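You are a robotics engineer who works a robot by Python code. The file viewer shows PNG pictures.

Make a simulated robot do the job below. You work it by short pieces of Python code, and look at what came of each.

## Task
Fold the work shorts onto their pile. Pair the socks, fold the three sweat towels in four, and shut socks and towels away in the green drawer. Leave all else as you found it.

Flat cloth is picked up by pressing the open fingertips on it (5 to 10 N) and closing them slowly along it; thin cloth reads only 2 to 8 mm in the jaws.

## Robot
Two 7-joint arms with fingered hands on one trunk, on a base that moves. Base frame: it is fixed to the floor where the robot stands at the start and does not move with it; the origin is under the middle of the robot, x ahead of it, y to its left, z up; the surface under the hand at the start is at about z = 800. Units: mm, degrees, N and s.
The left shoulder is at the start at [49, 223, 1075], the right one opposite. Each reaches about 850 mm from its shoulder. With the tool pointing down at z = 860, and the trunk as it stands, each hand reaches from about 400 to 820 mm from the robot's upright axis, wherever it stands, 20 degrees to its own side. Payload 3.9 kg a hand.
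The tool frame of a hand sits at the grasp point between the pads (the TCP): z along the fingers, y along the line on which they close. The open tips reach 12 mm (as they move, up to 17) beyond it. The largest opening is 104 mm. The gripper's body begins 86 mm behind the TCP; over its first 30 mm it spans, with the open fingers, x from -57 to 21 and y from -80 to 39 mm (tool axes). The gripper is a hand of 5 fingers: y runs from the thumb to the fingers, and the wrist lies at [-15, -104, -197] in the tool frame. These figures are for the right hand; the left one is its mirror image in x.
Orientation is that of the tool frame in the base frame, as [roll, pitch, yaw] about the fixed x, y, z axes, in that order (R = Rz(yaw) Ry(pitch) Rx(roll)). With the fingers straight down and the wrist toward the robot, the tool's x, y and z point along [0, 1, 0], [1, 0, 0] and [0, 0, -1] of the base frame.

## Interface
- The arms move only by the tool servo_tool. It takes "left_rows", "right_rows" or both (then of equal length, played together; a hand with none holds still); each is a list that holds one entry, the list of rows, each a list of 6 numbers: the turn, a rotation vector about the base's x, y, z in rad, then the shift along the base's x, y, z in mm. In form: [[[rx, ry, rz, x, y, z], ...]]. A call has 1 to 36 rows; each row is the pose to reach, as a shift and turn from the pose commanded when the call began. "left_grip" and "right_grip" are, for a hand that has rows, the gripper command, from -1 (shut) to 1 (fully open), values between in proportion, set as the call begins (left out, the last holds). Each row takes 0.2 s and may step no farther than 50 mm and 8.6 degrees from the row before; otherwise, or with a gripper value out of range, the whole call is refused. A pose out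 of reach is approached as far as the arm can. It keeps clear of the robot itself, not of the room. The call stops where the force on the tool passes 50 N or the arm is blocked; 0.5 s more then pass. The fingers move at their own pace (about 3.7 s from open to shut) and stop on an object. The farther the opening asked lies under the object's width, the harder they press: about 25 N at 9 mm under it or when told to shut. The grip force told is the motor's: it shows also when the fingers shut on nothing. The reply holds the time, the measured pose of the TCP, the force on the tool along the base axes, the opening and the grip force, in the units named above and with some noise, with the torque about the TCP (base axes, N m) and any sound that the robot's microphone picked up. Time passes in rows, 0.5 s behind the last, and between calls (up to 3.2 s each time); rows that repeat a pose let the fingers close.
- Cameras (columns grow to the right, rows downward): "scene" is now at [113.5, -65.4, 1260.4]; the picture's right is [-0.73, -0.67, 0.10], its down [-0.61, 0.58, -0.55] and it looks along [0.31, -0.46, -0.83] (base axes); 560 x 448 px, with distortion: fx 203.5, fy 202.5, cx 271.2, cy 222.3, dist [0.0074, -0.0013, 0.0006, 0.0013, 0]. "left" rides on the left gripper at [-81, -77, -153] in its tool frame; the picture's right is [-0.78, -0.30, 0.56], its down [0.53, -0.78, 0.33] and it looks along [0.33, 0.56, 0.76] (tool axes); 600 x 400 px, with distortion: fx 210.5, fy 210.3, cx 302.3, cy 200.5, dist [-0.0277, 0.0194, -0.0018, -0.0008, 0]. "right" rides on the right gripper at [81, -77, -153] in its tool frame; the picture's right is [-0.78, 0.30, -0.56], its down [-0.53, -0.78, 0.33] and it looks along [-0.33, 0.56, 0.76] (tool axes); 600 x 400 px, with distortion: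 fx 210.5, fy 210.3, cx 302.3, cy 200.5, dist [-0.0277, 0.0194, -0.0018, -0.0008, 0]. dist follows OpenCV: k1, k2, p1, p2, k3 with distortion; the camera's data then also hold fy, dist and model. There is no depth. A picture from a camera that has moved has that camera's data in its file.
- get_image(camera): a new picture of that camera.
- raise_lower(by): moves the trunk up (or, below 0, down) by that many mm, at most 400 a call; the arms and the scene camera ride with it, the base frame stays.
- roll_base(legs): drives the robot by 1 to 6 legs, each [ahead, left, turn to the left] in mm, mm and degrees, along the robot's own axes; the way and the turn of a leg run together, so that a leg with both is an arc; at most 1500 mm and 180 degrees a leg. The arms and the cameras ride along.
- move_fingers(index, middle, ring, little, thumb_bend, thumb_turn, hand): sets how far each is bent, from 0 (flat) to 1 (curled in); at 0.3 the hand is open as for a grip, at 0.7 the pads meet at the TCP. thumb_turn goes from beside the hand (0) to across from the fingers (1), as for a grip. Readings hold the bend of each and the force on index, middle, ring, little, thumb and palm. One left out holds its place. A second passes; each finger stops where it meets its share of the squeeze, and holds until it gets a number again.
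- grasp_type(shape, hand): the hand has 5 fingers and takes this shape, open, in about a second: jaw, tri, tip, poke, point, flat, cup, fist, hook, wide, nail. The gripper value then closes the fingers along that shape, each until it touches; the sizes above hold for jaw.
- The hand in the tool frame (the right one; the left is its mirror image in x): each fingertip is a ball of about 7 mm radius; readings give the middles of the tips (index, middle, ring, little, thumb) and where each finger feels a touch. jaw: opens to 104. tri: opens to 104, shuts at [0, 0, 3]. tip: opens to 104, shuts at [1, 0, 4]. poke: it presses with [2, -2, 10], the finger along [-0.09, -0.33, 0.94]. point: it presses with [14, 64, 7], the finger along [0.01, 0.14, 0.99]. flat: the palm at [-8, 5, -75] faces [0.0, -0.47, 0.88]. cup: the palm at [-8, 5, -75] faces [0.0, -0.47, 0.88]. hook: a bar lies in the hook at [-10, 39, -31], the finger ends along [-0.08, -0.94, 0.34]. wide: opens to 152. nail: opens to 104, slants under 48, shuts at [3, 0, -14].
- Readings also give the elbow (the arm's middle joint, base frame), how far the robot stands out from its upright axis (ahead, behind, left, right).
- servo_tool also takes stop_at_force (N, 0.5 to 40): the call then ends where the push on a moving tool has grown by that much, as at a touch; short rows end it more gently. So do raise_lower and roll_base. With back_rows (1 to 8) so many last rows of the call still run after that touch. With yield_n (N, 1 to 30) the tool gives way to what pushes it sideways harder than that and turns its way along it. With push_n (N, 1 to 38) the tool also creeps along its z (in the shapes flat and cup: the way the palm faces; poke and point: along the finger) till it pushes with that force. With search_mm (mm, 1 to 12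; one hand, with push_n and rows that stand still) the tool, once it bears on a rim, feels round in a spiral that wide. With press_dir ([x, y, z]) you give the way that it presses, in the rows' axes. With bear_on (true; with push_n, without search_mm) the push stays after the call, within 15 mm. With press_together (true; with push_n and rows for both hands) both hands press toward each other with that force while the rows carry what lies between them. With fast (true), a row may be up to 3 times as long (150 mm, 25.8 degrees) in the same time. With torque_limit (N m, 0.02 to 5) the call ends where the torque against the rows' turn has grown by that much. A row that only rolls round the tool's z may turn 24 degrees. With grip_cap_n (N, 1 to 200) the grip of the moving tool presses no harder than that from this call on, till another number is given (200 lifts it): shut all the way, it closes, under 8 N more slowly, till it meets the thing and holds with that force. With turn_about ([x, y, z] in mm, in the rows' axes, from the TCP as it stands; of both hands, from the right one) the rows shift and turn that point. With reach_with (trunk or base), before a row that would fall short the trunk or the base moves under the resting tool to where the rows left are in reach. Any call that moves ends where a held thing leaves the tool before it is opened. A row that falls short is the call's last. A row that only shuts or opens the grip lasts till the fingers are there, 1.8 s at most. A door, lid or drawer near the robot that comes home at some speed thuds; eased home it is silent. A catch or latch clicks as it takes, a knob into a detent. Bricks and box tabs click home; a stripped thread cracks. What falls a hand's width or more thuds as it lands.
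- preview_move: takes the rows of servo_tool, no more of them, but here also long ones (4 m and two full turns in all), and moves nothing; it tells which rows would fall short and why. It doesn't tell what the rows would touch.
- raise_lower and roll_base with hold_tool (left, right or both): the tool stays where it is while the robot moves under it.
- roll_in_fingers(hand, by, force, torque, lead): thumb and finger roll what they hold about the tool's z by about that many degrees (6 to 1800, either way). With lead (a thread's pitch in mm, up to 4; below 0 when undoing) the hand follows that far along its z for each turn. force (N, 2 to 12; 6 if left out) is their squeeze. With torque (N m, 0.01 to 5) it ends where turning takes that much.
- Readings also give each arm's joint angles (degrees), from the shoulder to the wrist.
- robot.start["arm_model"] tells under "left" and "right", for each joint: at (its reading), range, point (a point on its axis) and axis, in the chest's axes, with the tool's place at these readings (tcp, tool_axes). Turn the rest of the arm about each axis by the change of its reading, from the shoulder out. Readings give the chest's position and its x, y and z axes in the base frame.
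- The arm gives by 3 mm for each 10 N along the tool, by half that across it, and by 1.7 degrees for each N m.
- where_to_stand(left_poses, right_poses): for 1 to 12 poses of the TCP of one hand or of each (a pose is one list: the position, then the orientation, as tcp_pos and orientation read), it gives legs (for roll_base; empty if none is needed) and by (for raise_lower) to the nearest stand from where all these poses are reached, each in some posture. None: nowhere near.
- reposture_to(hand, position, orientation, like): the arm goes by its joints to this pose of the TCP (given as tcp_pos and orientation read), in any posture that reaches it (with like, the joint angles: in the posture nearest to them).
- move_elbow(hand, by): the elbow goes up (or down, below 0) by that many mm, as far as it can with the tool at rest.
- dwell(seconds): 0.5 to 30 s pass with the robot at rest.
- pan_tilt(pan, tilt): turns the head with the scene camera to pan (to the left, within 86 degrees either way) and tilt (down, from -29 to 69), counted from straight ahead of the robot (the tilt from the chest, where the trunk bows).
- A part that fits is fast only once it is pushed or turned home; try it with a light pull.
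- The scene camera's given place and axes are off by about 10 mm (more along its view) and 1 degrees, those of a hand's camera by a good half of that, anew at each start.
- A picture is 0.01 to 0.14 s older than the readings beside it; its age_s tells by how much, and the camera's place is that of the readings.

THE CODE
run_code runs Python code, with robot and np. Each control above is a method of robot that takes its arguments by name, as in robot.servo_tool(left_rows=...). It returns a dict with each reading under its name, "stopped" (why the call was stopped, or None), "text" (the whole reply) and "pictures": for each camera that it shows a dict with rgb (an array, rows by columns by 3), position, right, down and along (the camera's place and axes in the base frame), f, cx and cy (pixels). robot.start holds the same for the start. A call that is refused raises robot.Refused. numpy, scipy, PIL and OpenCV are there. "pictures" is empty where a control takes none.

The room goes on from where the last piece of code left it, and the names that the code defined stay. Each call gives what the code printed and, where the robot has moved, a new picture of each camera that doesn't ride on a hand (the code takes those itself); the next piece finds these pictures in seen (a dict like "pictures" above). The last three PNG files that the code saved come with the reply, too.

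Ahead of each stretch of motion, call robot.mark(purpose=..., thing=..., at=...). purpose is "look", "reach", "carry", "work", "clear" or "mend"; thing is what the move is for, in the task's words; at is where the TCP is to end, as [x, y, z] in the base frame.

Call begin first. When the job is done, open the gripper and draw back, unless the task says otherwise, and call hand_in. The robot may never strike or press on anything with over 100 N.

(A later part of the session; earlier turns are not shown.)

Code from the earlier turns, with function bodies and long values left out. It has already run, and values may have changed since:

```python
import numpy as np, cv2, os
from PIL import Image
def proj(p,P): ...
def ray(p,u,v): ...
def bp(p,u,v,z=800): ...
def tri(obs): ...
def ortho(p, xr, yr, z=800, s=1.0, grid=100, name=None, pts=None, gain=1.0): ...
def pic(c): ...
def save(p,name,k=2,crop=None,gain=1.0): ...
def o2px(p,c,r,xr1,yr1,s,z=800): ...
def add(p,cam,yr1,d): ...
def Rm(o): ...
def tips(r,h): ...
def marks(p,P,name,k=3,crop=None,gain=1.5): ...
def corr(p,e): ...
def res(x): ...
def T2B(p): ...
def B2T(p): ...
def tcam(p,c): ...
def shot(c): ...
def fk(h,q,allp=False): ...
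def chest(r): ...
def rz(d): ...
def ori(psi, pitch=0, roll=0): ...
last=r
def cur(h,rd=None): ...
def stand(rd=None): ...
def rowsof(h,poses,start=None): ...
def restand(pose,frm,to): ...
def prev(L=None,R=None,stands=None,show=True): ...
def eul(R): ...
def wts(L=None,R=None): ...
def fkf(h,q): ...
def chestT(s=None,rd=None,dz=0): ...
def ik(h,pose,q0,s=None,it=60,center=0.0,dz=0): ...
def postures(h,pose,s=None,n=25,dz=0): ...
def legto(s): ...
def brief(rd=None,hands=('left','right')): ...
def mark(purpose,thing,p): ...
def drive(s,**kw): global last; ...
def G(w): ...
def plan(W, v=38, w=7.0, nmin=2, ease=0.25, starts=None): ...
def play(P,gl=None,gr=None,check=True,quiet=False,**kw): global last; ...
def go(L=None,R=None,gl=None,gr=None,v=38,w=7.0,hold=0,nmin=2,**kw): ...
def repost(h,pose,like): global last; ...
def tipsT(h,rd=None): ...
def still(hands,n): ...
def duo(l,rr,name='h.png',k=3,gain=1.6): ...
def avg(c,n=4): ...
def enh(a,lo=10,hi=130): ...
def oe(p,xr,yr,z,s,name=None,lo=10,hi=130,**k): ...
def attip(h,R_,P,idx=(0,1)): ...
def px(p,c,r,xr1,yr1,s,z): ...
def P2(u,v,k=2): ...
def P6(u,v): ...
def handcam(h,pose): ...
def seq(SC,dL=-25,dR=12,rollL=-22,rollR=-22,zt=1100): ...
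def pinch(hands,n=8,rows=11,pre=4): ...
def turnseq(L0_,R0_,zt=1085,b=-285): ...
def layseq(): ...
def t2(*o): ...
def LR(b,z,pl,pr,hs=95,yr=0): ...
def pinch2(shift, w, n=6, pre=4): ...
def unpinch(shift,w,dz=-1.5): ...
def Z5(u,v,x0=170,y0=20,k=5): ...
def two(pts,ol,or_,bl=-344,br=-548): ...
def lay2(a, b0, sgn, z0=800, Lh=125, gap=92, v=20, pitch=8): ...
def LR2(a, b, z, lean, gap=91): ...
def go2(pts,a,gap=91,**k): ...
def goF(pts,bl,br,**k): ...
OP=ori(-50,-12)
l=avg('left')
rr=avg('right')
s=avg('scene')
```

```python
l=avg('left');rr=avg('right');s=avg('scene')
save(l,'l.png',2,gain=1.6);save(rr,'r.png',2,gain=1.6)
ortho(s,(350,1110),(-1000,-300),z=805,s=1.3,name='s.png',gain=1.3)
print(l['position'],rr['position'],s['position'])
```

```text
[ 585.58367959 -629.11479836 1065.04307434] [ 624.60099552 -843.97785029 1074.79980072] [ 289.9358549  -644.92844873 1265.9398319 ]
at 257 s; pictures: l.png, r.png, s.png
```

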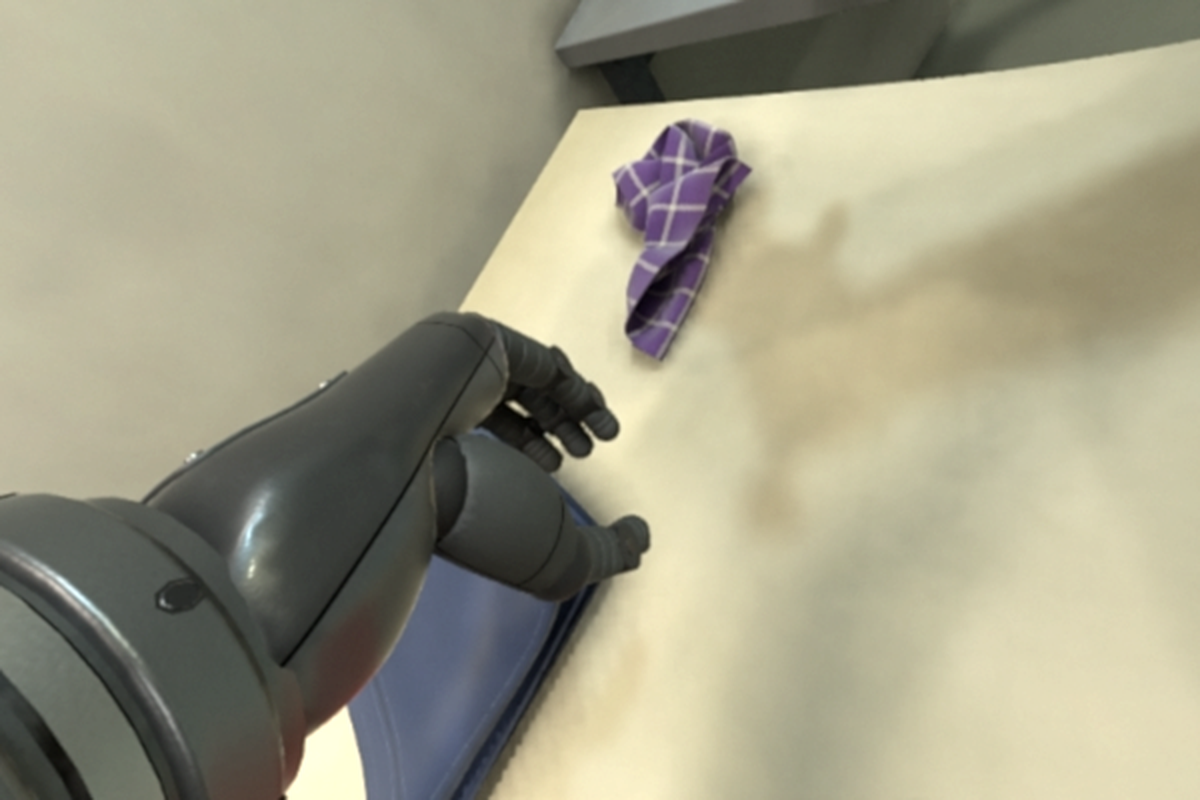

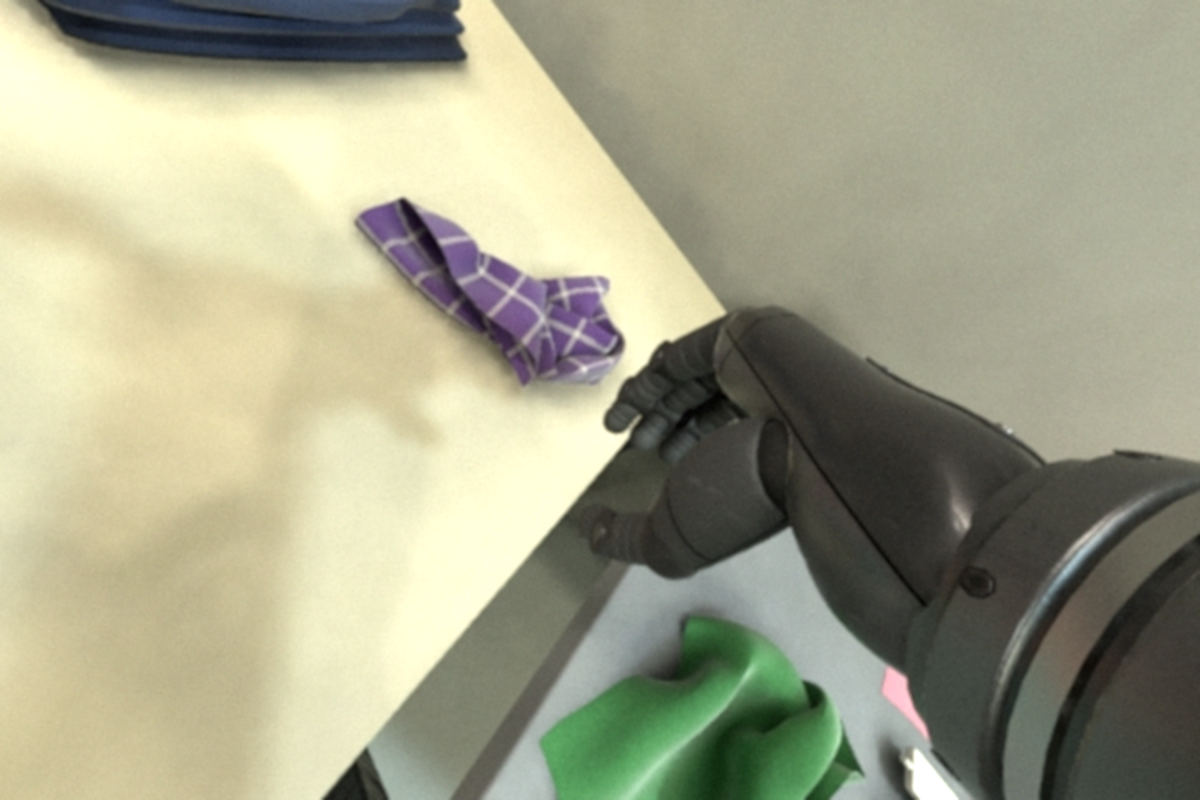

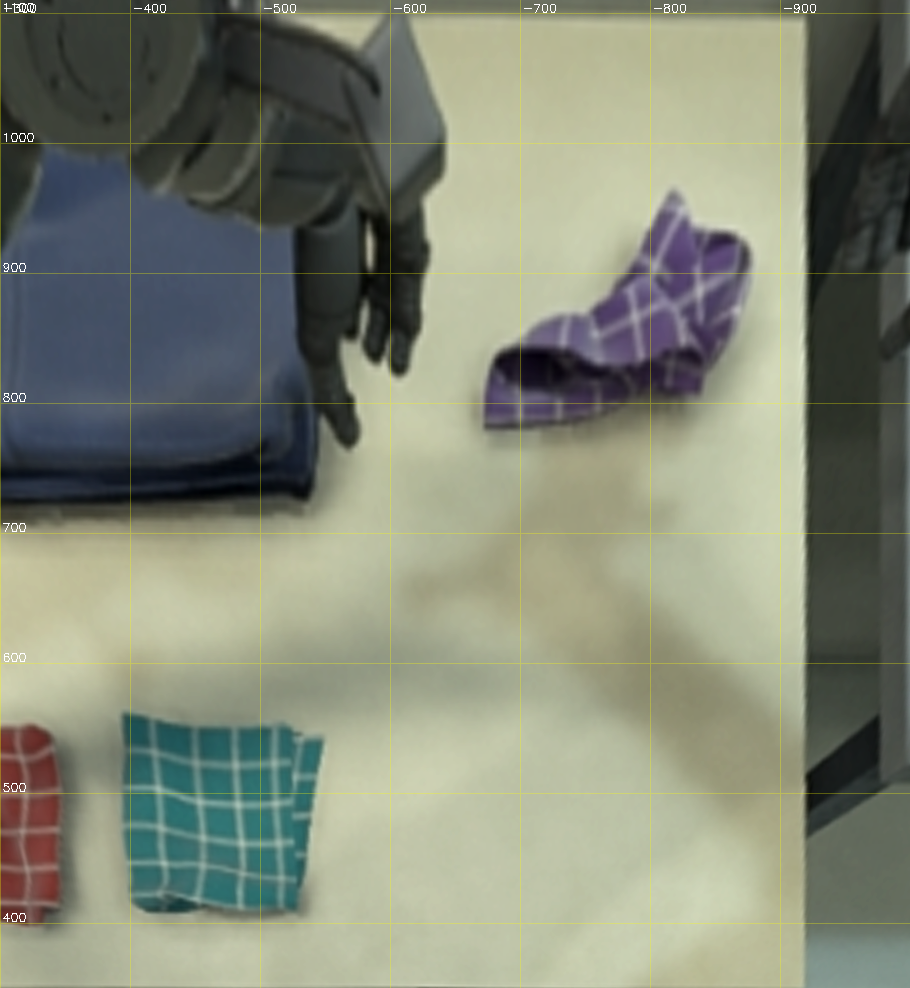

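```python
l=avg('left',8);rr=avg('right',8);s=avg('scene',8)
def zc(p,crop,k,lo,hi,name):
    a=enh(p['rgb'],lo,hi)[crop[1]:crop[3],crop[0]:crop[2]]
    im=Image.fromarray(a);im.resize((im.width*k,im.height*k),Image.BICUBIC).save(name)
zc(l,(290,50,390,190),7,5,150,'l.png')
zc(rr,(170,90,320,200),7,5,150,'r.png')
uv=proj(s,np.array([[850,-780,815.]]));print(uv)
u,v=uv[0].round().astype(int)
zc(s,(u-45,v-30,u+45,v+30),11,5,170,'s.png');print(u-45,v-30)
```

```text
[[315.73863751 101.67393568]]
271 72
at 257 s; pictures: l.png, r.png, s.png
```

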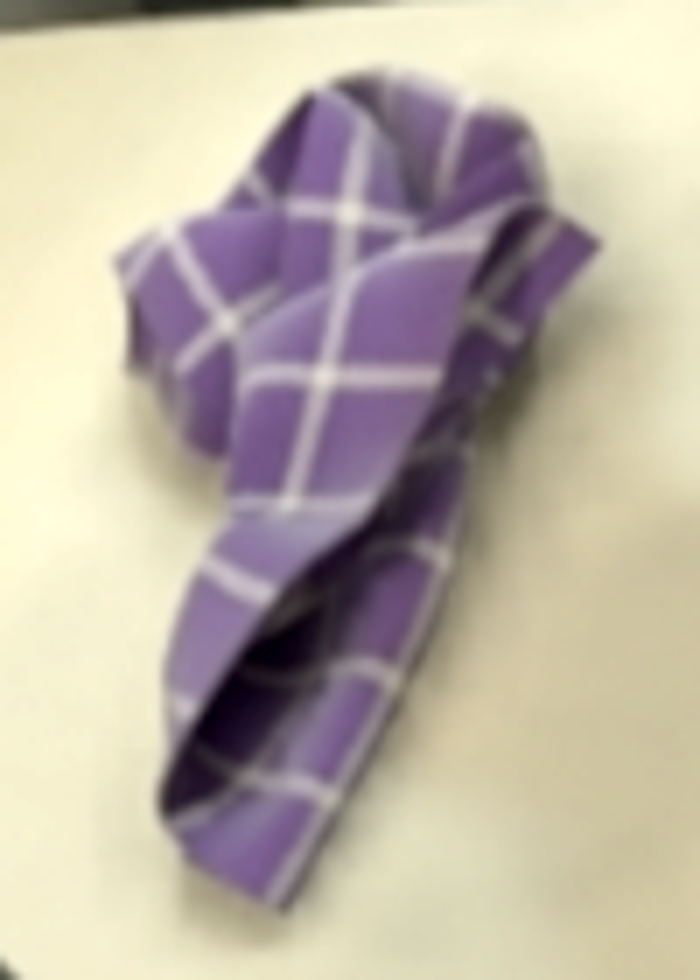

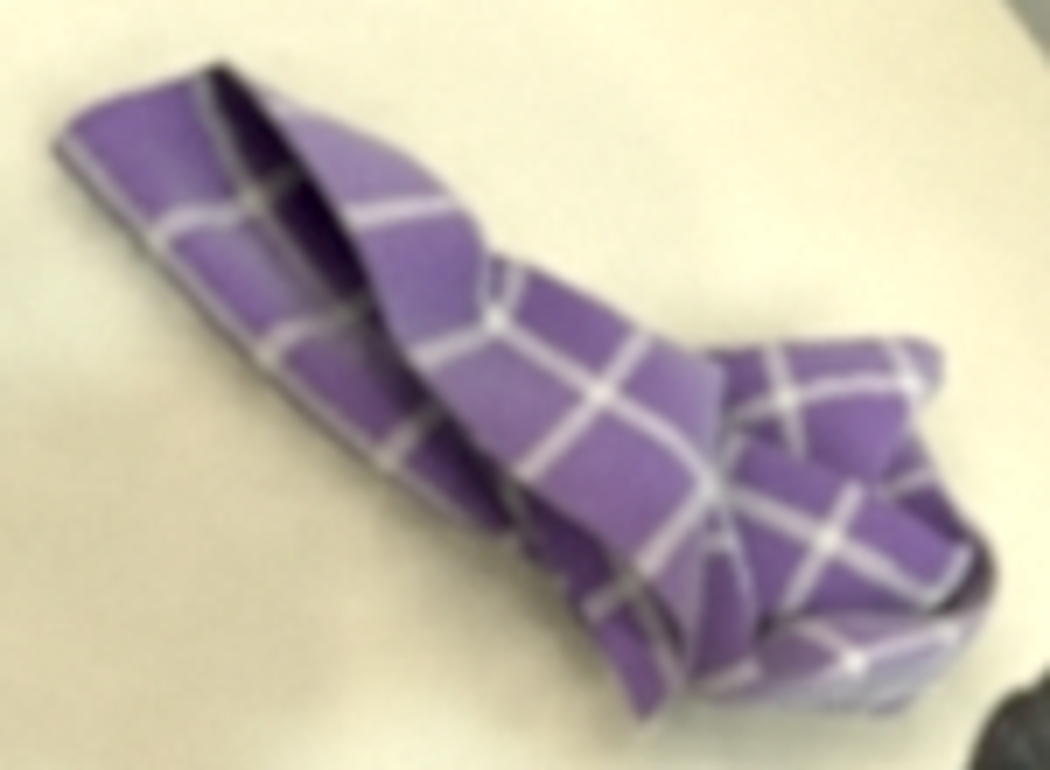

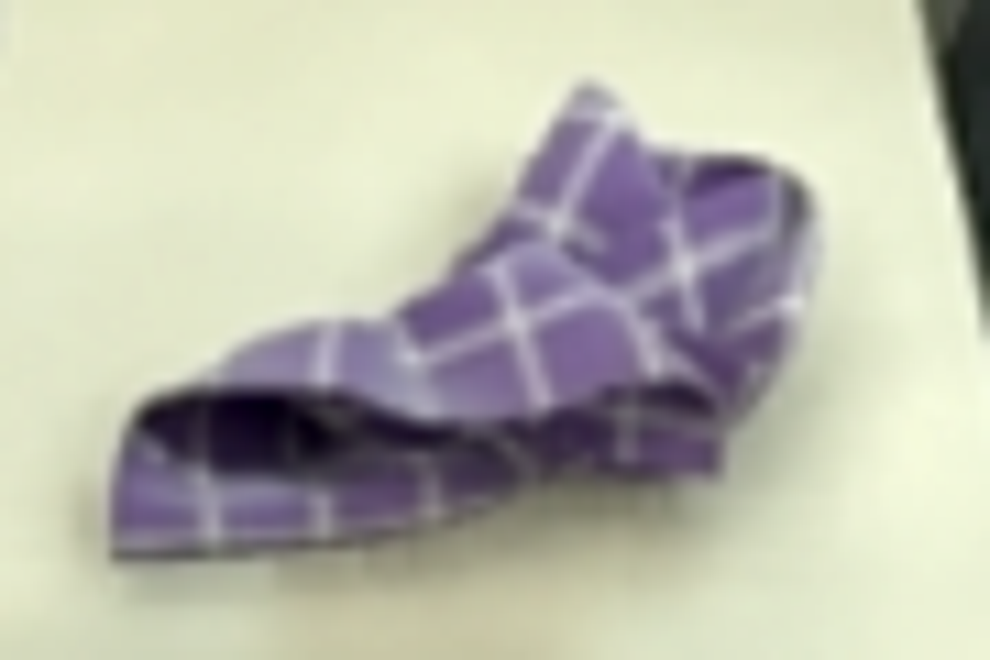

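```python
def ZL(u,v): return (l,290+u/7-.5,50+v/7-.5)
def ZR(u,v): return (rr,170+u/7-.5,90+v/7-.5)
def ZS(u,v): return (s,271+u/11-.5,72+v/11-.5)
def T3(n,*o):
    X,e=tri(list(o));print(n,X.round(),np.round(e,1));return X
T3('A',ZL(287,912),ZR(50,148),ZS(112,558))
T3('A',ZL(287,912),ZR(50,148))
T3('B',ZL(602,243),ZR(645,720),ZS(722,475))
T3('B',ZL(602,243),ZR(645,720))
T3('A-s1',ZL(330,797),ZR(158,238))
T3('A-s2',ZL(388,680),ZR(265,357))
T3('A-s3',ZL(440,560),ZR(387,462))
T3('curl',ZL(160,815),ZR(205,70))
T3('e3',ZL(272,600),ZR(345,215))
T3('e4',ZL(372,500),ZR(415,362))
T3('e5',ZL(440,378),ZR(520,472))
T3('e6',ZL(487,240),ZR(642,572))
T3('x5',ZL(325,377),ZR(600,393))
T3('x6',ZL(345,272),ZR(710,487))
T3('x4',ZL(290,503),ZR(495,317))
T3('Bx',ZL(478,310),ZR(622,590))
T3('Bedge',ZL(520,340),ZR(590,610))
T3('Btop',ZL(530,205),ZR(685,670))
T3('y1',ZL(350,213),ZR(830,540))
T3('y2',ZL(228,325),ZR(787,398))
T3('y3',ZL(168,228),ZR(910,382))
T3('tip',ZL(113,262),ZR(940,355))
T3('y4',ZL(465,103),ZR(855,660))
print(last['left_fingertips'],last['right_fingertips'])
```

```text
A [ 785. -675.  801.] [1.4 0.6 1.8]
A [ 784. -676.  802.] [0.2 0.2]
B [ 793. -835.  818.] [0.8 0.6 1.2]
B [ 793. -836.  818.] [0.3 0.3]
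A-s1 [ 787. -702.  807.] [0.4 0.4]
A-s2 [ 789. -732.  807.] [1.3 1.3]
A-s3 [ 794. -762.  807.] [1. 1.]
curl [ 813. -681.  821.] [1.6 1.6]
e3 [ 801. -728.  840.] [0.6 0.6]
e4 [ 795. -757.  836.] [0.9 0.9]
e5 [ 795. -785.  838.] [0.4 0.4]
e6 [ 799. -814.  843.] [0.8 0.8]
x5 [ 821. -780.  841.] [0.9 0.9]
x6 [ 832. -806.  839.] [3.1 3.1]
x4 [ 820. -754.  832.] [0.6 0.6]
Bx [ 807. -812.  824.] [1.7 1.7]
Bedge [ 800. -811.  817.] [0.2 0.2]
Btop [ 802. -833.  831.] [2.6 2.6]
y1 [ 854. -830.  831.] [0.9 0.9]
y2 [ 874. -798.  829.] [0.8 0.8]
y3 [ 895. -813.  843.] [1.4 1.4]
tip [ 923. -810.  833.] [1.5 1.5]
y4 [ 832. -854.  837.] [1.2 1.2]
[[-6.0, 24.7, 3.2], [11.8, 24.4, 3.9], [28.0, 25.5, -0.6], [43.0, 27.8, -11.5], [0.1, -25.7, 3.3]] [[6.2, 25.4, 4.5], [-11.2, 26.7, 3.4], [-27.4, 26.1, 0.7], [-42.0, 26.2, -13.0], [-0.7, -26.2, 3.0]]
at 257 s; pictures: none, as the robot has not moved
```

```python
RA=ori(-85,2,17)
mark('reach','purple sweat towel (corner)',[797,-709,812])
go(L=[([722,-675,868],ori(-66,1,10)),([762,-706,831],ori(-84,2,17)),([787,-709,824],RA),([796,-709,818],RA)],gl=G(40),v=30)
print(tipsT('left').round())
l=avg('left');rr=avg('right')
save(l,'l.png',4,crop=(200,100,420,330),gain=1.6);save(rr,'r.png',4,crop=(120,20,340,230),gain=1.6)
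```

```text
t 259.8 stopped None stand [ 165.8 -642.     0.2] chestz 1081.8 {}
  left [ 796.1 -709.6  817.3] z [ 0.29 -0.01 -0.96] psi -85 F [ 1.   0.4 -0.3] gap 38.9 grip 0.0 ff [0.0, 0.0, 0.0, 0.0, 0.0, 0.1] q [78, 8, -67, 62, 77, -58, -46]
  extra {"left joints allow a turn about the tool's z of": [40.0, -150.0]}
[[ 794. -737.  813.]
 [ 810. -735.  817.]
 [ 825. -734.  827.]
 [ 836. -734.  843.]
 [ 794. -682.  813.]]
at 260 s; pictures: scene, l.png, r.png
```

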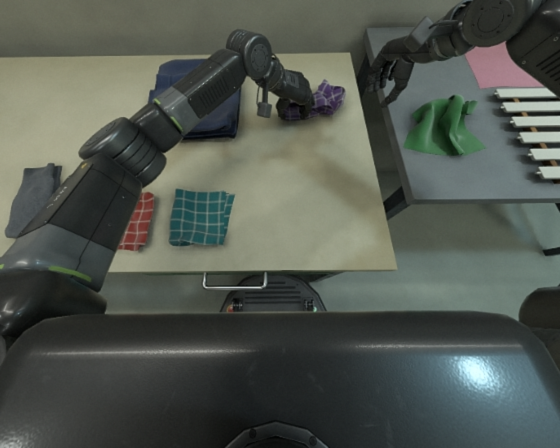

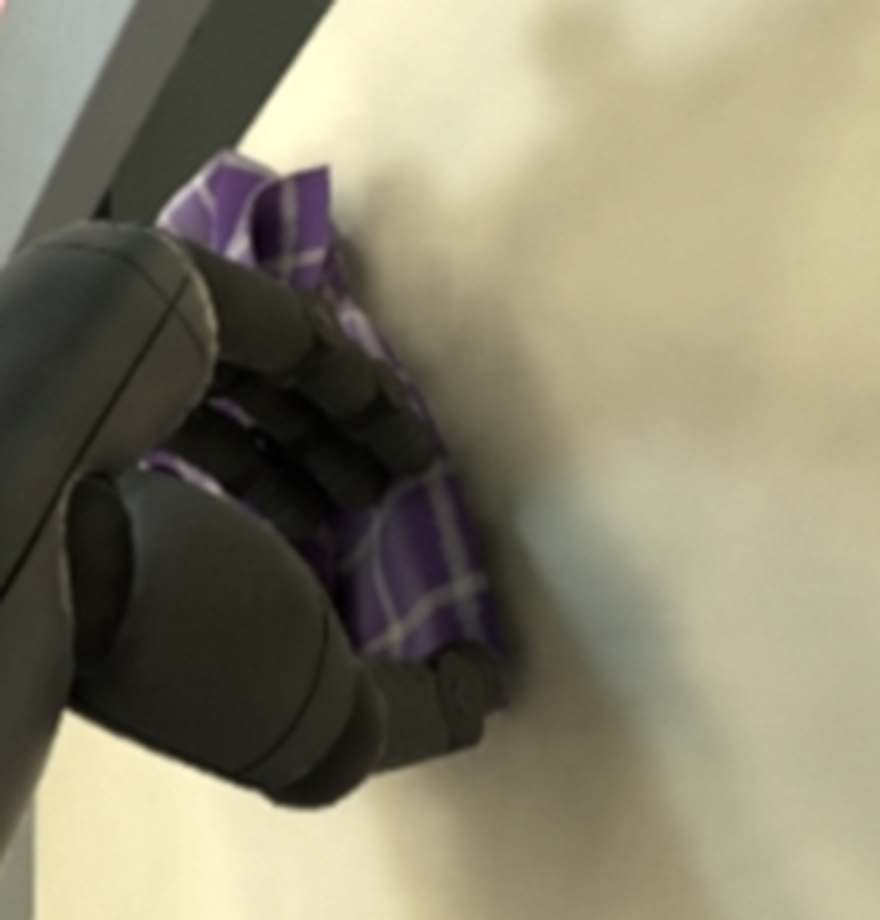

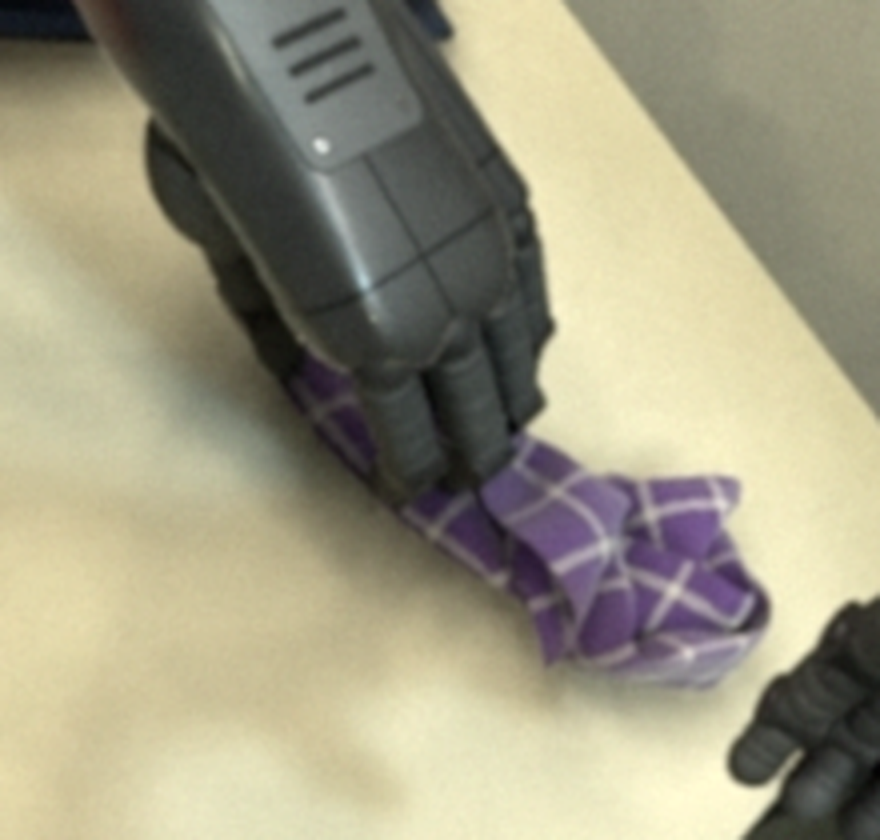

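```python
pinch2({'left':0},40,n=7,pre=4)
mark('work','purple sweat towel (shake out)',[740,-690,960])
go(L=[([790,-705,850],RA),([765,-695,915],ori(-83,5,17)),([740,-690,970],ori(-80,10,17))],v=32)
l=avg('left');rr=avg('right');s=avg('scene')
save(l,'l.png',2,gain=1.6);save(rr,'r.png',2,gain=1.6);save(s,'s.png',5,crop=(220,0,400,160),gain=1.3)
```

```text
t 265.3 stopped None stand [ 165.8 -642.     0.2] chestz 1081.9 {}
  left [ 799.6 -709.   813.8] z [ 0.3  -0.01 -0.96] psi -85 F [1.5 1.4 7.9] gap 0.0 grip 24.8 ff [0.0, 0.1, 0.1, 0.1, 0.0, 0.0] q [78, 8, -67, 60, 77, -57, -47]
  extra {'left_mean force': [1.57, 0.81, 7.69], 'right_mean force': [-0.61, 0.14, 0.41], "left joints allow a turn about the tool's z of": [30.0, -150.0]}
t 267.0 stopped None stand [ 165.8 -642.     0.2] chestz 1081.4 {}
  left [ 739.3 -690.2  965.5] z [ 0.31 -0.11 -0.94] psi -80 F [ 1.3  0.4 -0.4] gap 0.0 grip 11.5 ff [0.1, 0.0, 0.1, 0.1, 0.0, 0.1] q [86, 19, -60, 87, 77, -65, -23]
  extra {"left joints allow a turn about the tool's z of": [110.0, -200.0]}
at 267 s; pictures: scene, l.png, r.png, s.png
```

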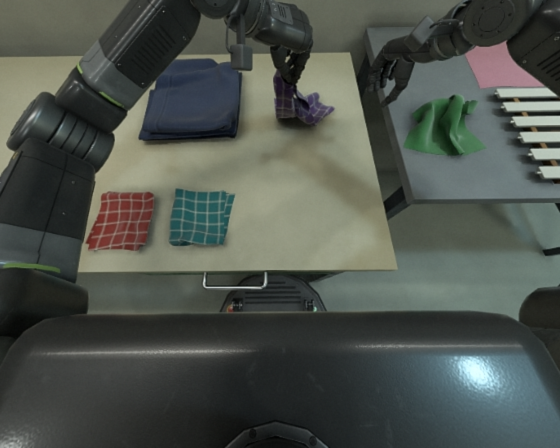

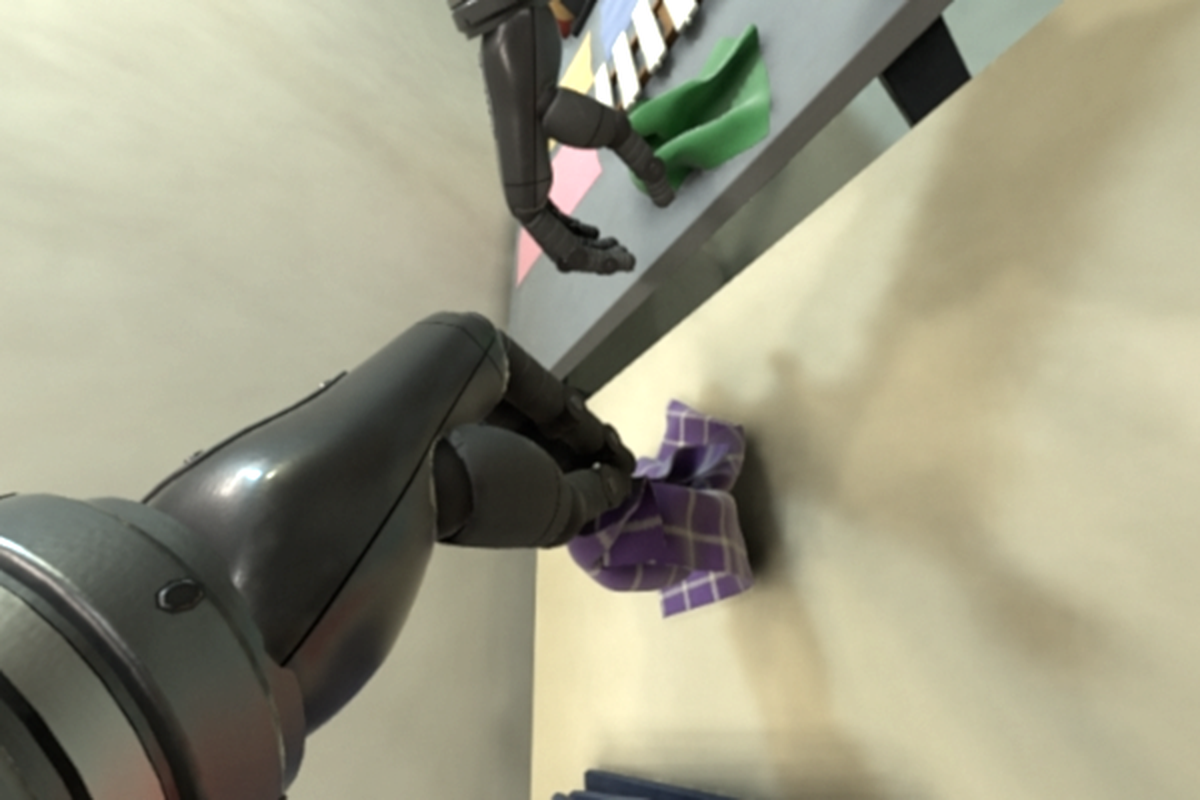

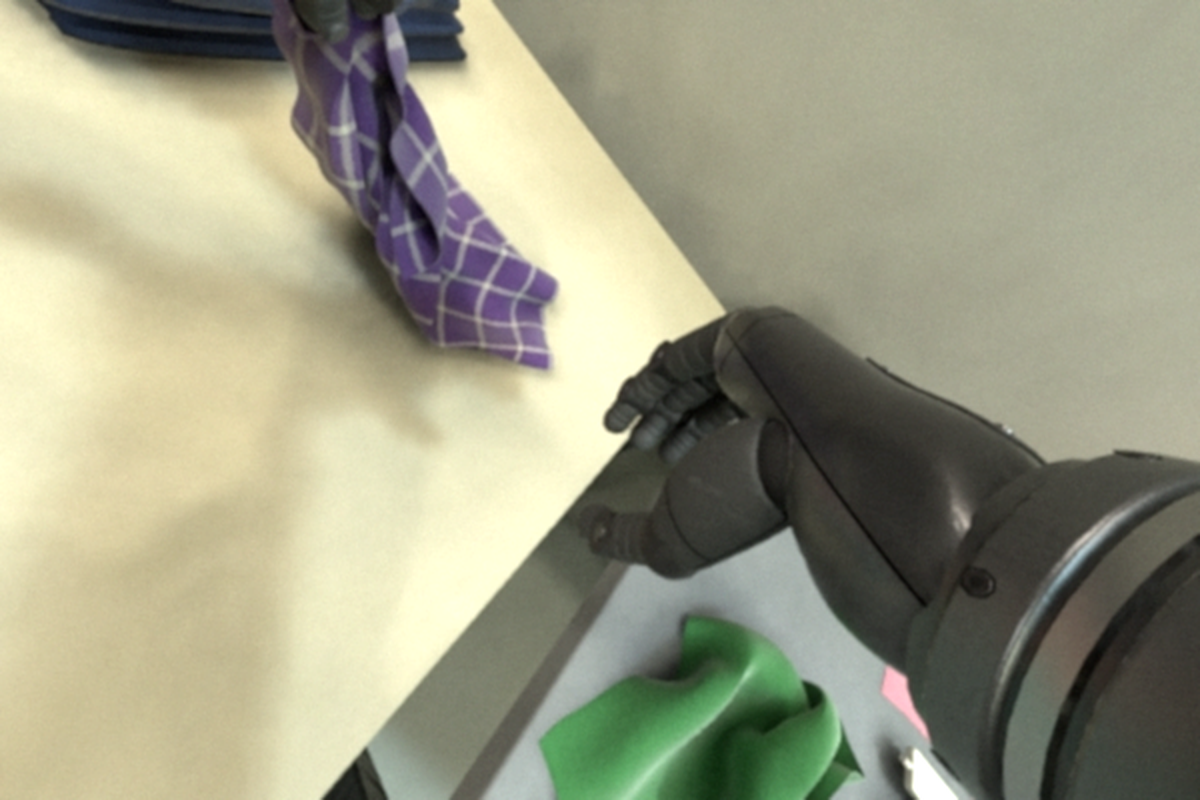

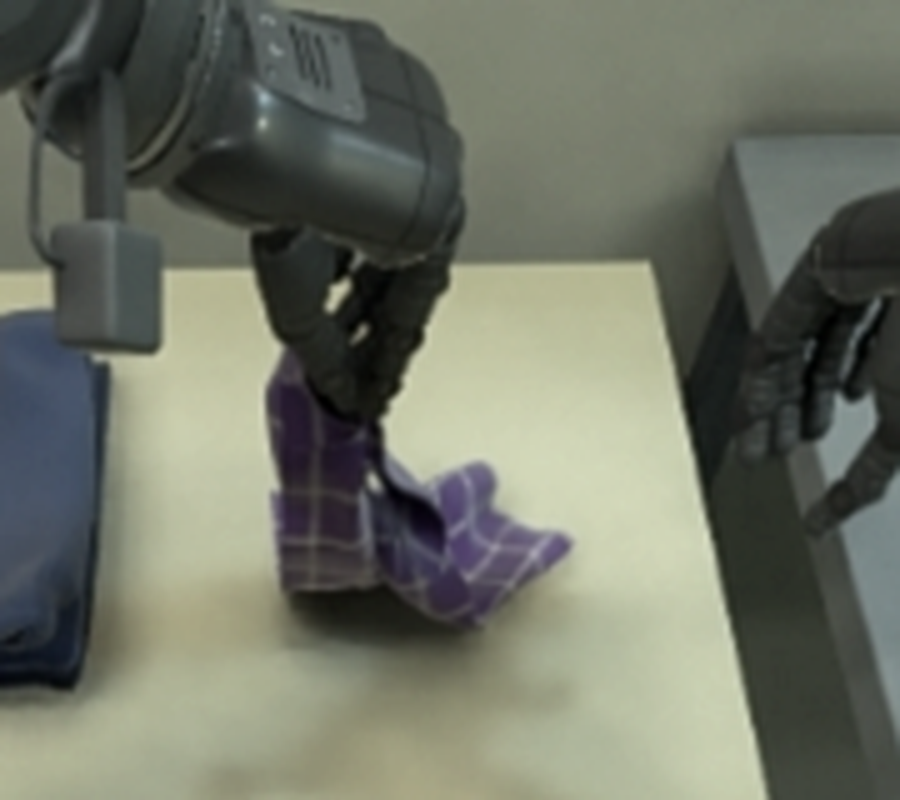

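```python
l=avg('left',8);rr=avg('right',8);s=avg('scene',8)
zc(l,(270,185,400,320),7,3,110,'l.png')
zc(rr,(130,0,290,195),5,5,150,'r.png')
zc(s,(260,60,345,135),11,3,130,'s.png')
```

```text
at 268 s; pictures: l.png, r.png, s.png
```

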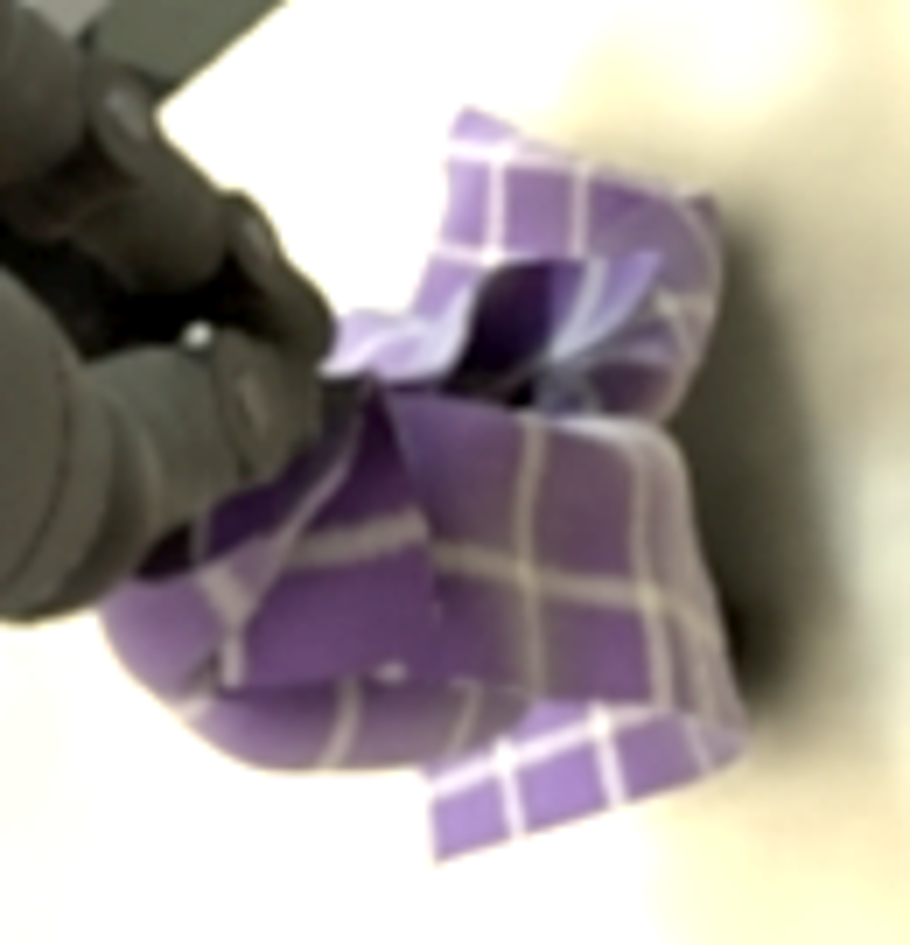

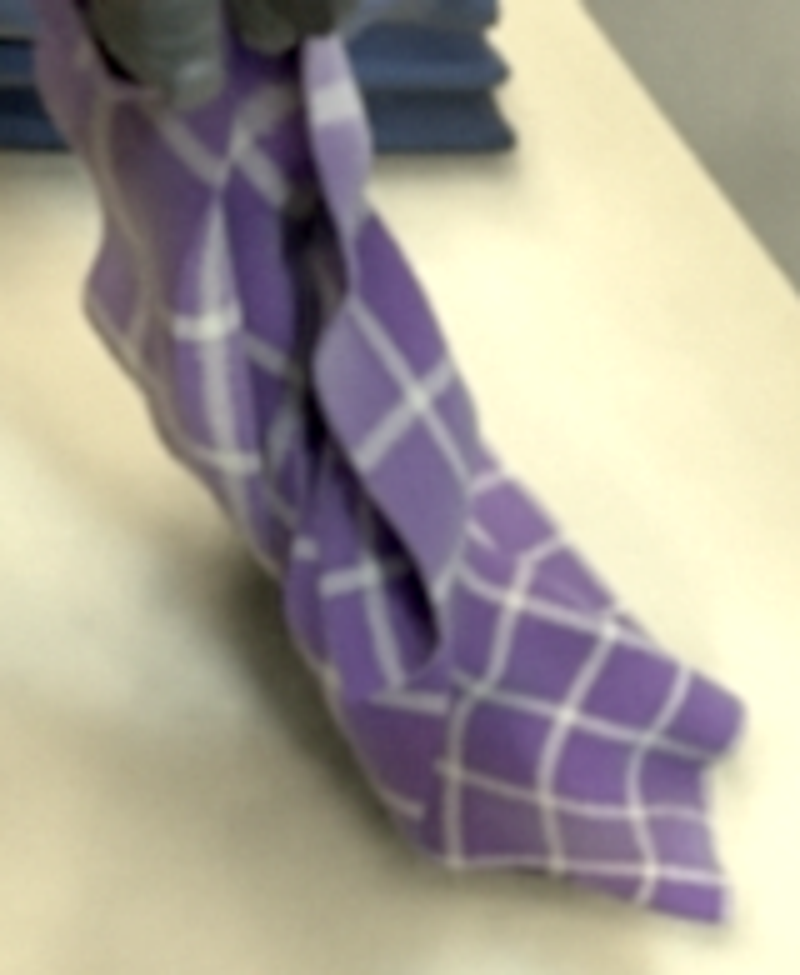

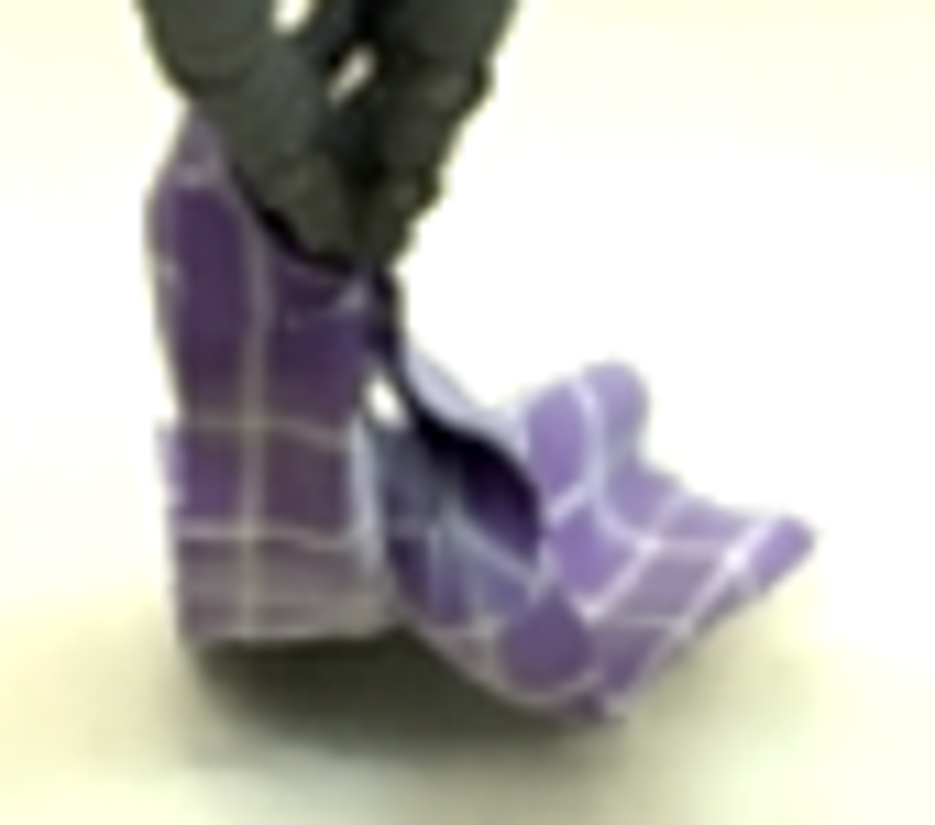

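```python
W=[([725,-690,1060],ori(-76,24,15)),([715,-695,1190],ori(-70,42,12))]
prev(L=W)
mark('work','purple sweat towel (shake out)',W[-1][0])
go(L=W,v=40)
last=robot.pan_tilt(pan=0,tilt=42)
l=avg('left');rr=avg('right');s=avg('scene')
save(l,'l.png',2,gain=1.6);save(rr,'r.png',2,gain=1.6);save(s,'s.png',4,crop=(200,40,420,260),gain=1.5)
```

```text
every row is in reach
left fingertips at the last pose, as now bent (base frame): [[558.0, -832.0, 1189.0], [575.0, -826.0, 1189.0], [589.0, -816.0, 1194.0], [599.0, -804.0, 1206.0], [562.0, -823.0, 1187.0]]
t 269.2 stopped None stand [ 165.8 -642.     0.2] chestz 1082.3 {}
  left [ 714.3 -694.9 1190.2] z [ 0.42 -0.55 -0.72] psi -70 F [ 2.3 -0.1 -0.4] gap 0.0 grip 11.4 ff [0.0, 0.1, 0.1, 0.0, 0.0, 0.1] q [91, 22, -43, 96, 75, -55, 0]
  extra {"left joints allow a turn about the tool's z of": [150.0, -180.0]}
at 271 s; pictures: scene, l.png, r.png, s.png
```

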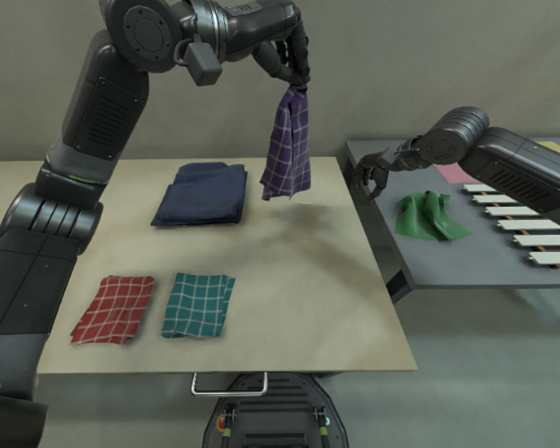

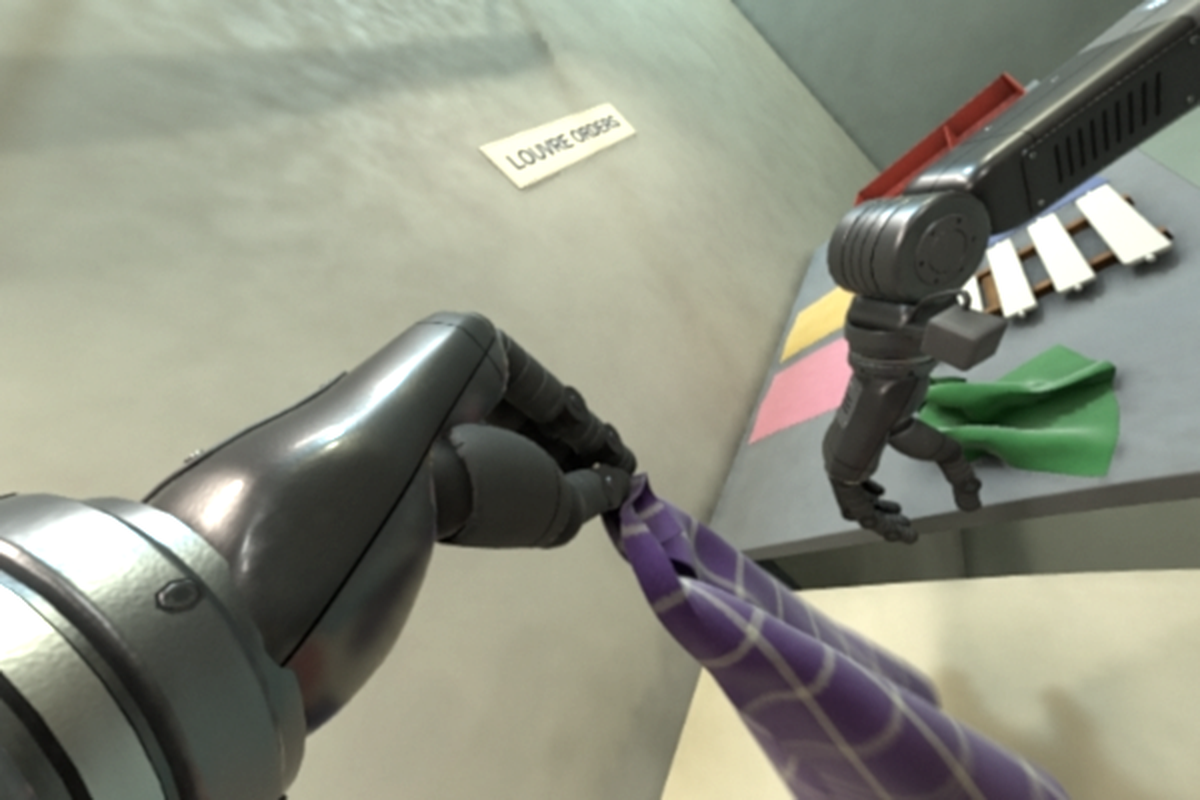

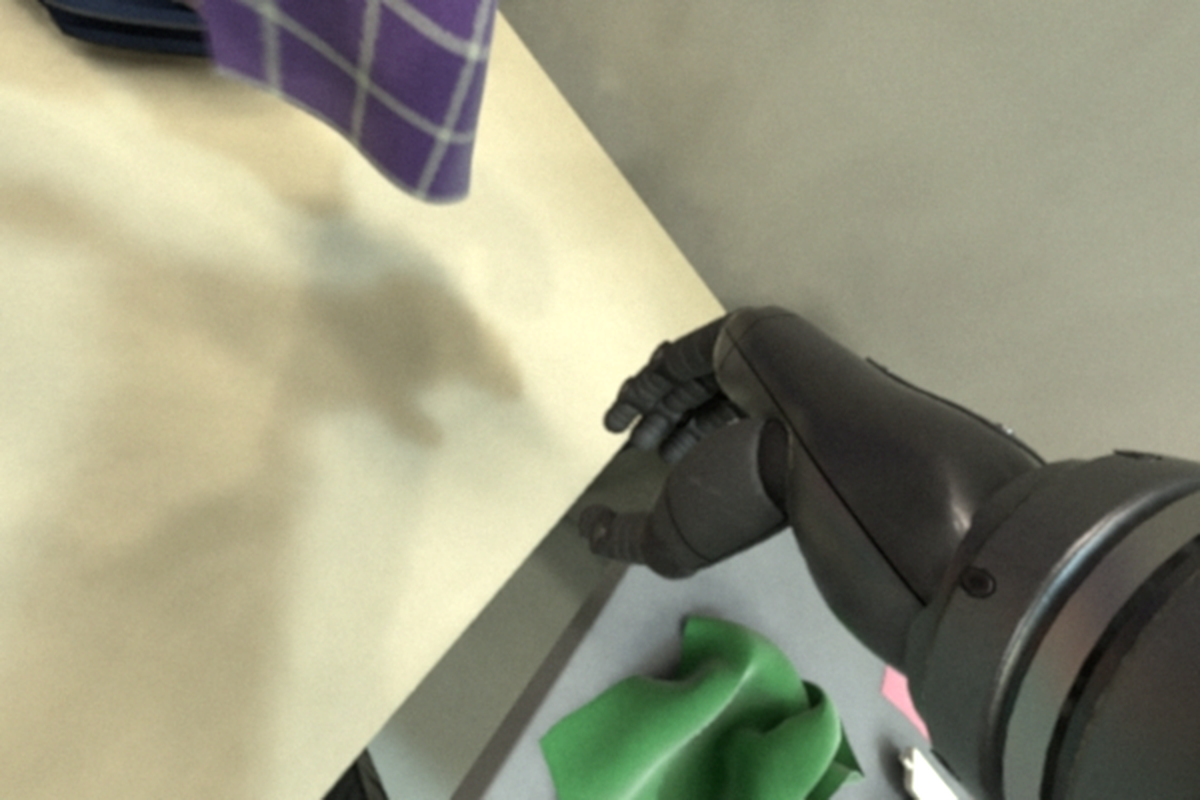

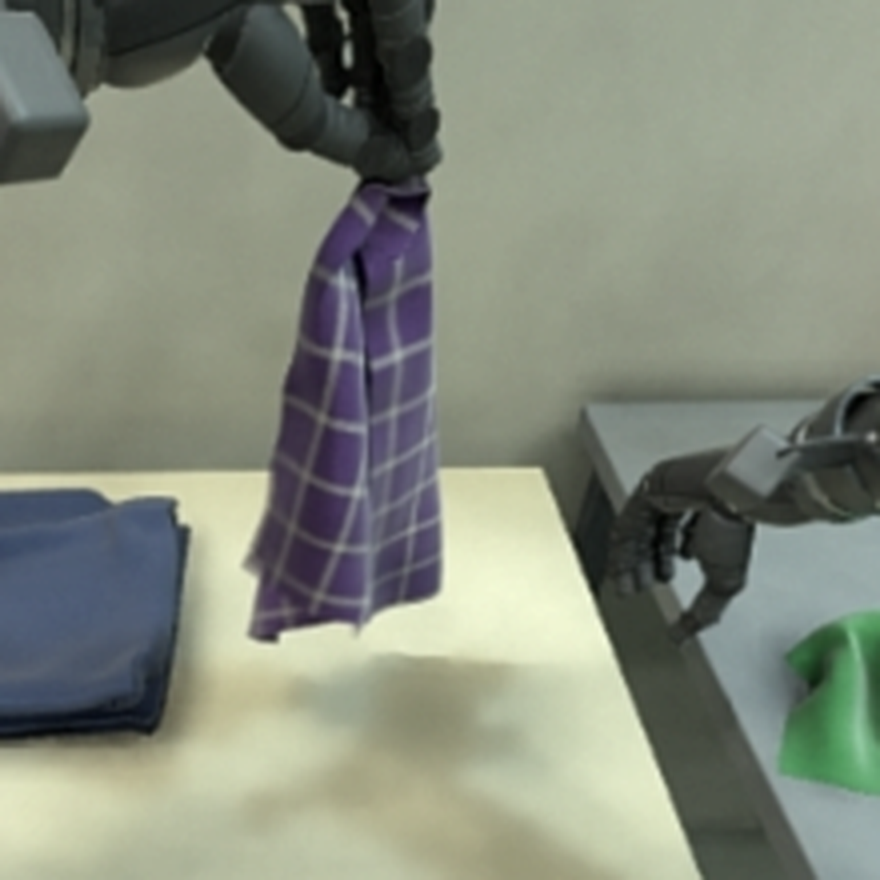

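```python
l=avg('left',8);rr=avg('right',8);s=avg('scene',12)
zc(l,(285,210,545,400),4,3,110,'l.png')
zc(rr,(70,0,270,120),5,5,150,'r.png')
zc(s,(245,70,325,210),8,10,110,'s.png')
print(tipsT('left').round())
```

```text
[[ 713. -705. 1188.]
 [ 728. -695. 1189.]
 [ 740. -683. 1193.]
 [ 747. -669. 1206.]
 [ 714. -695. 1187.]]
at 274 s; pictures: l.png, r.png, s.png
```

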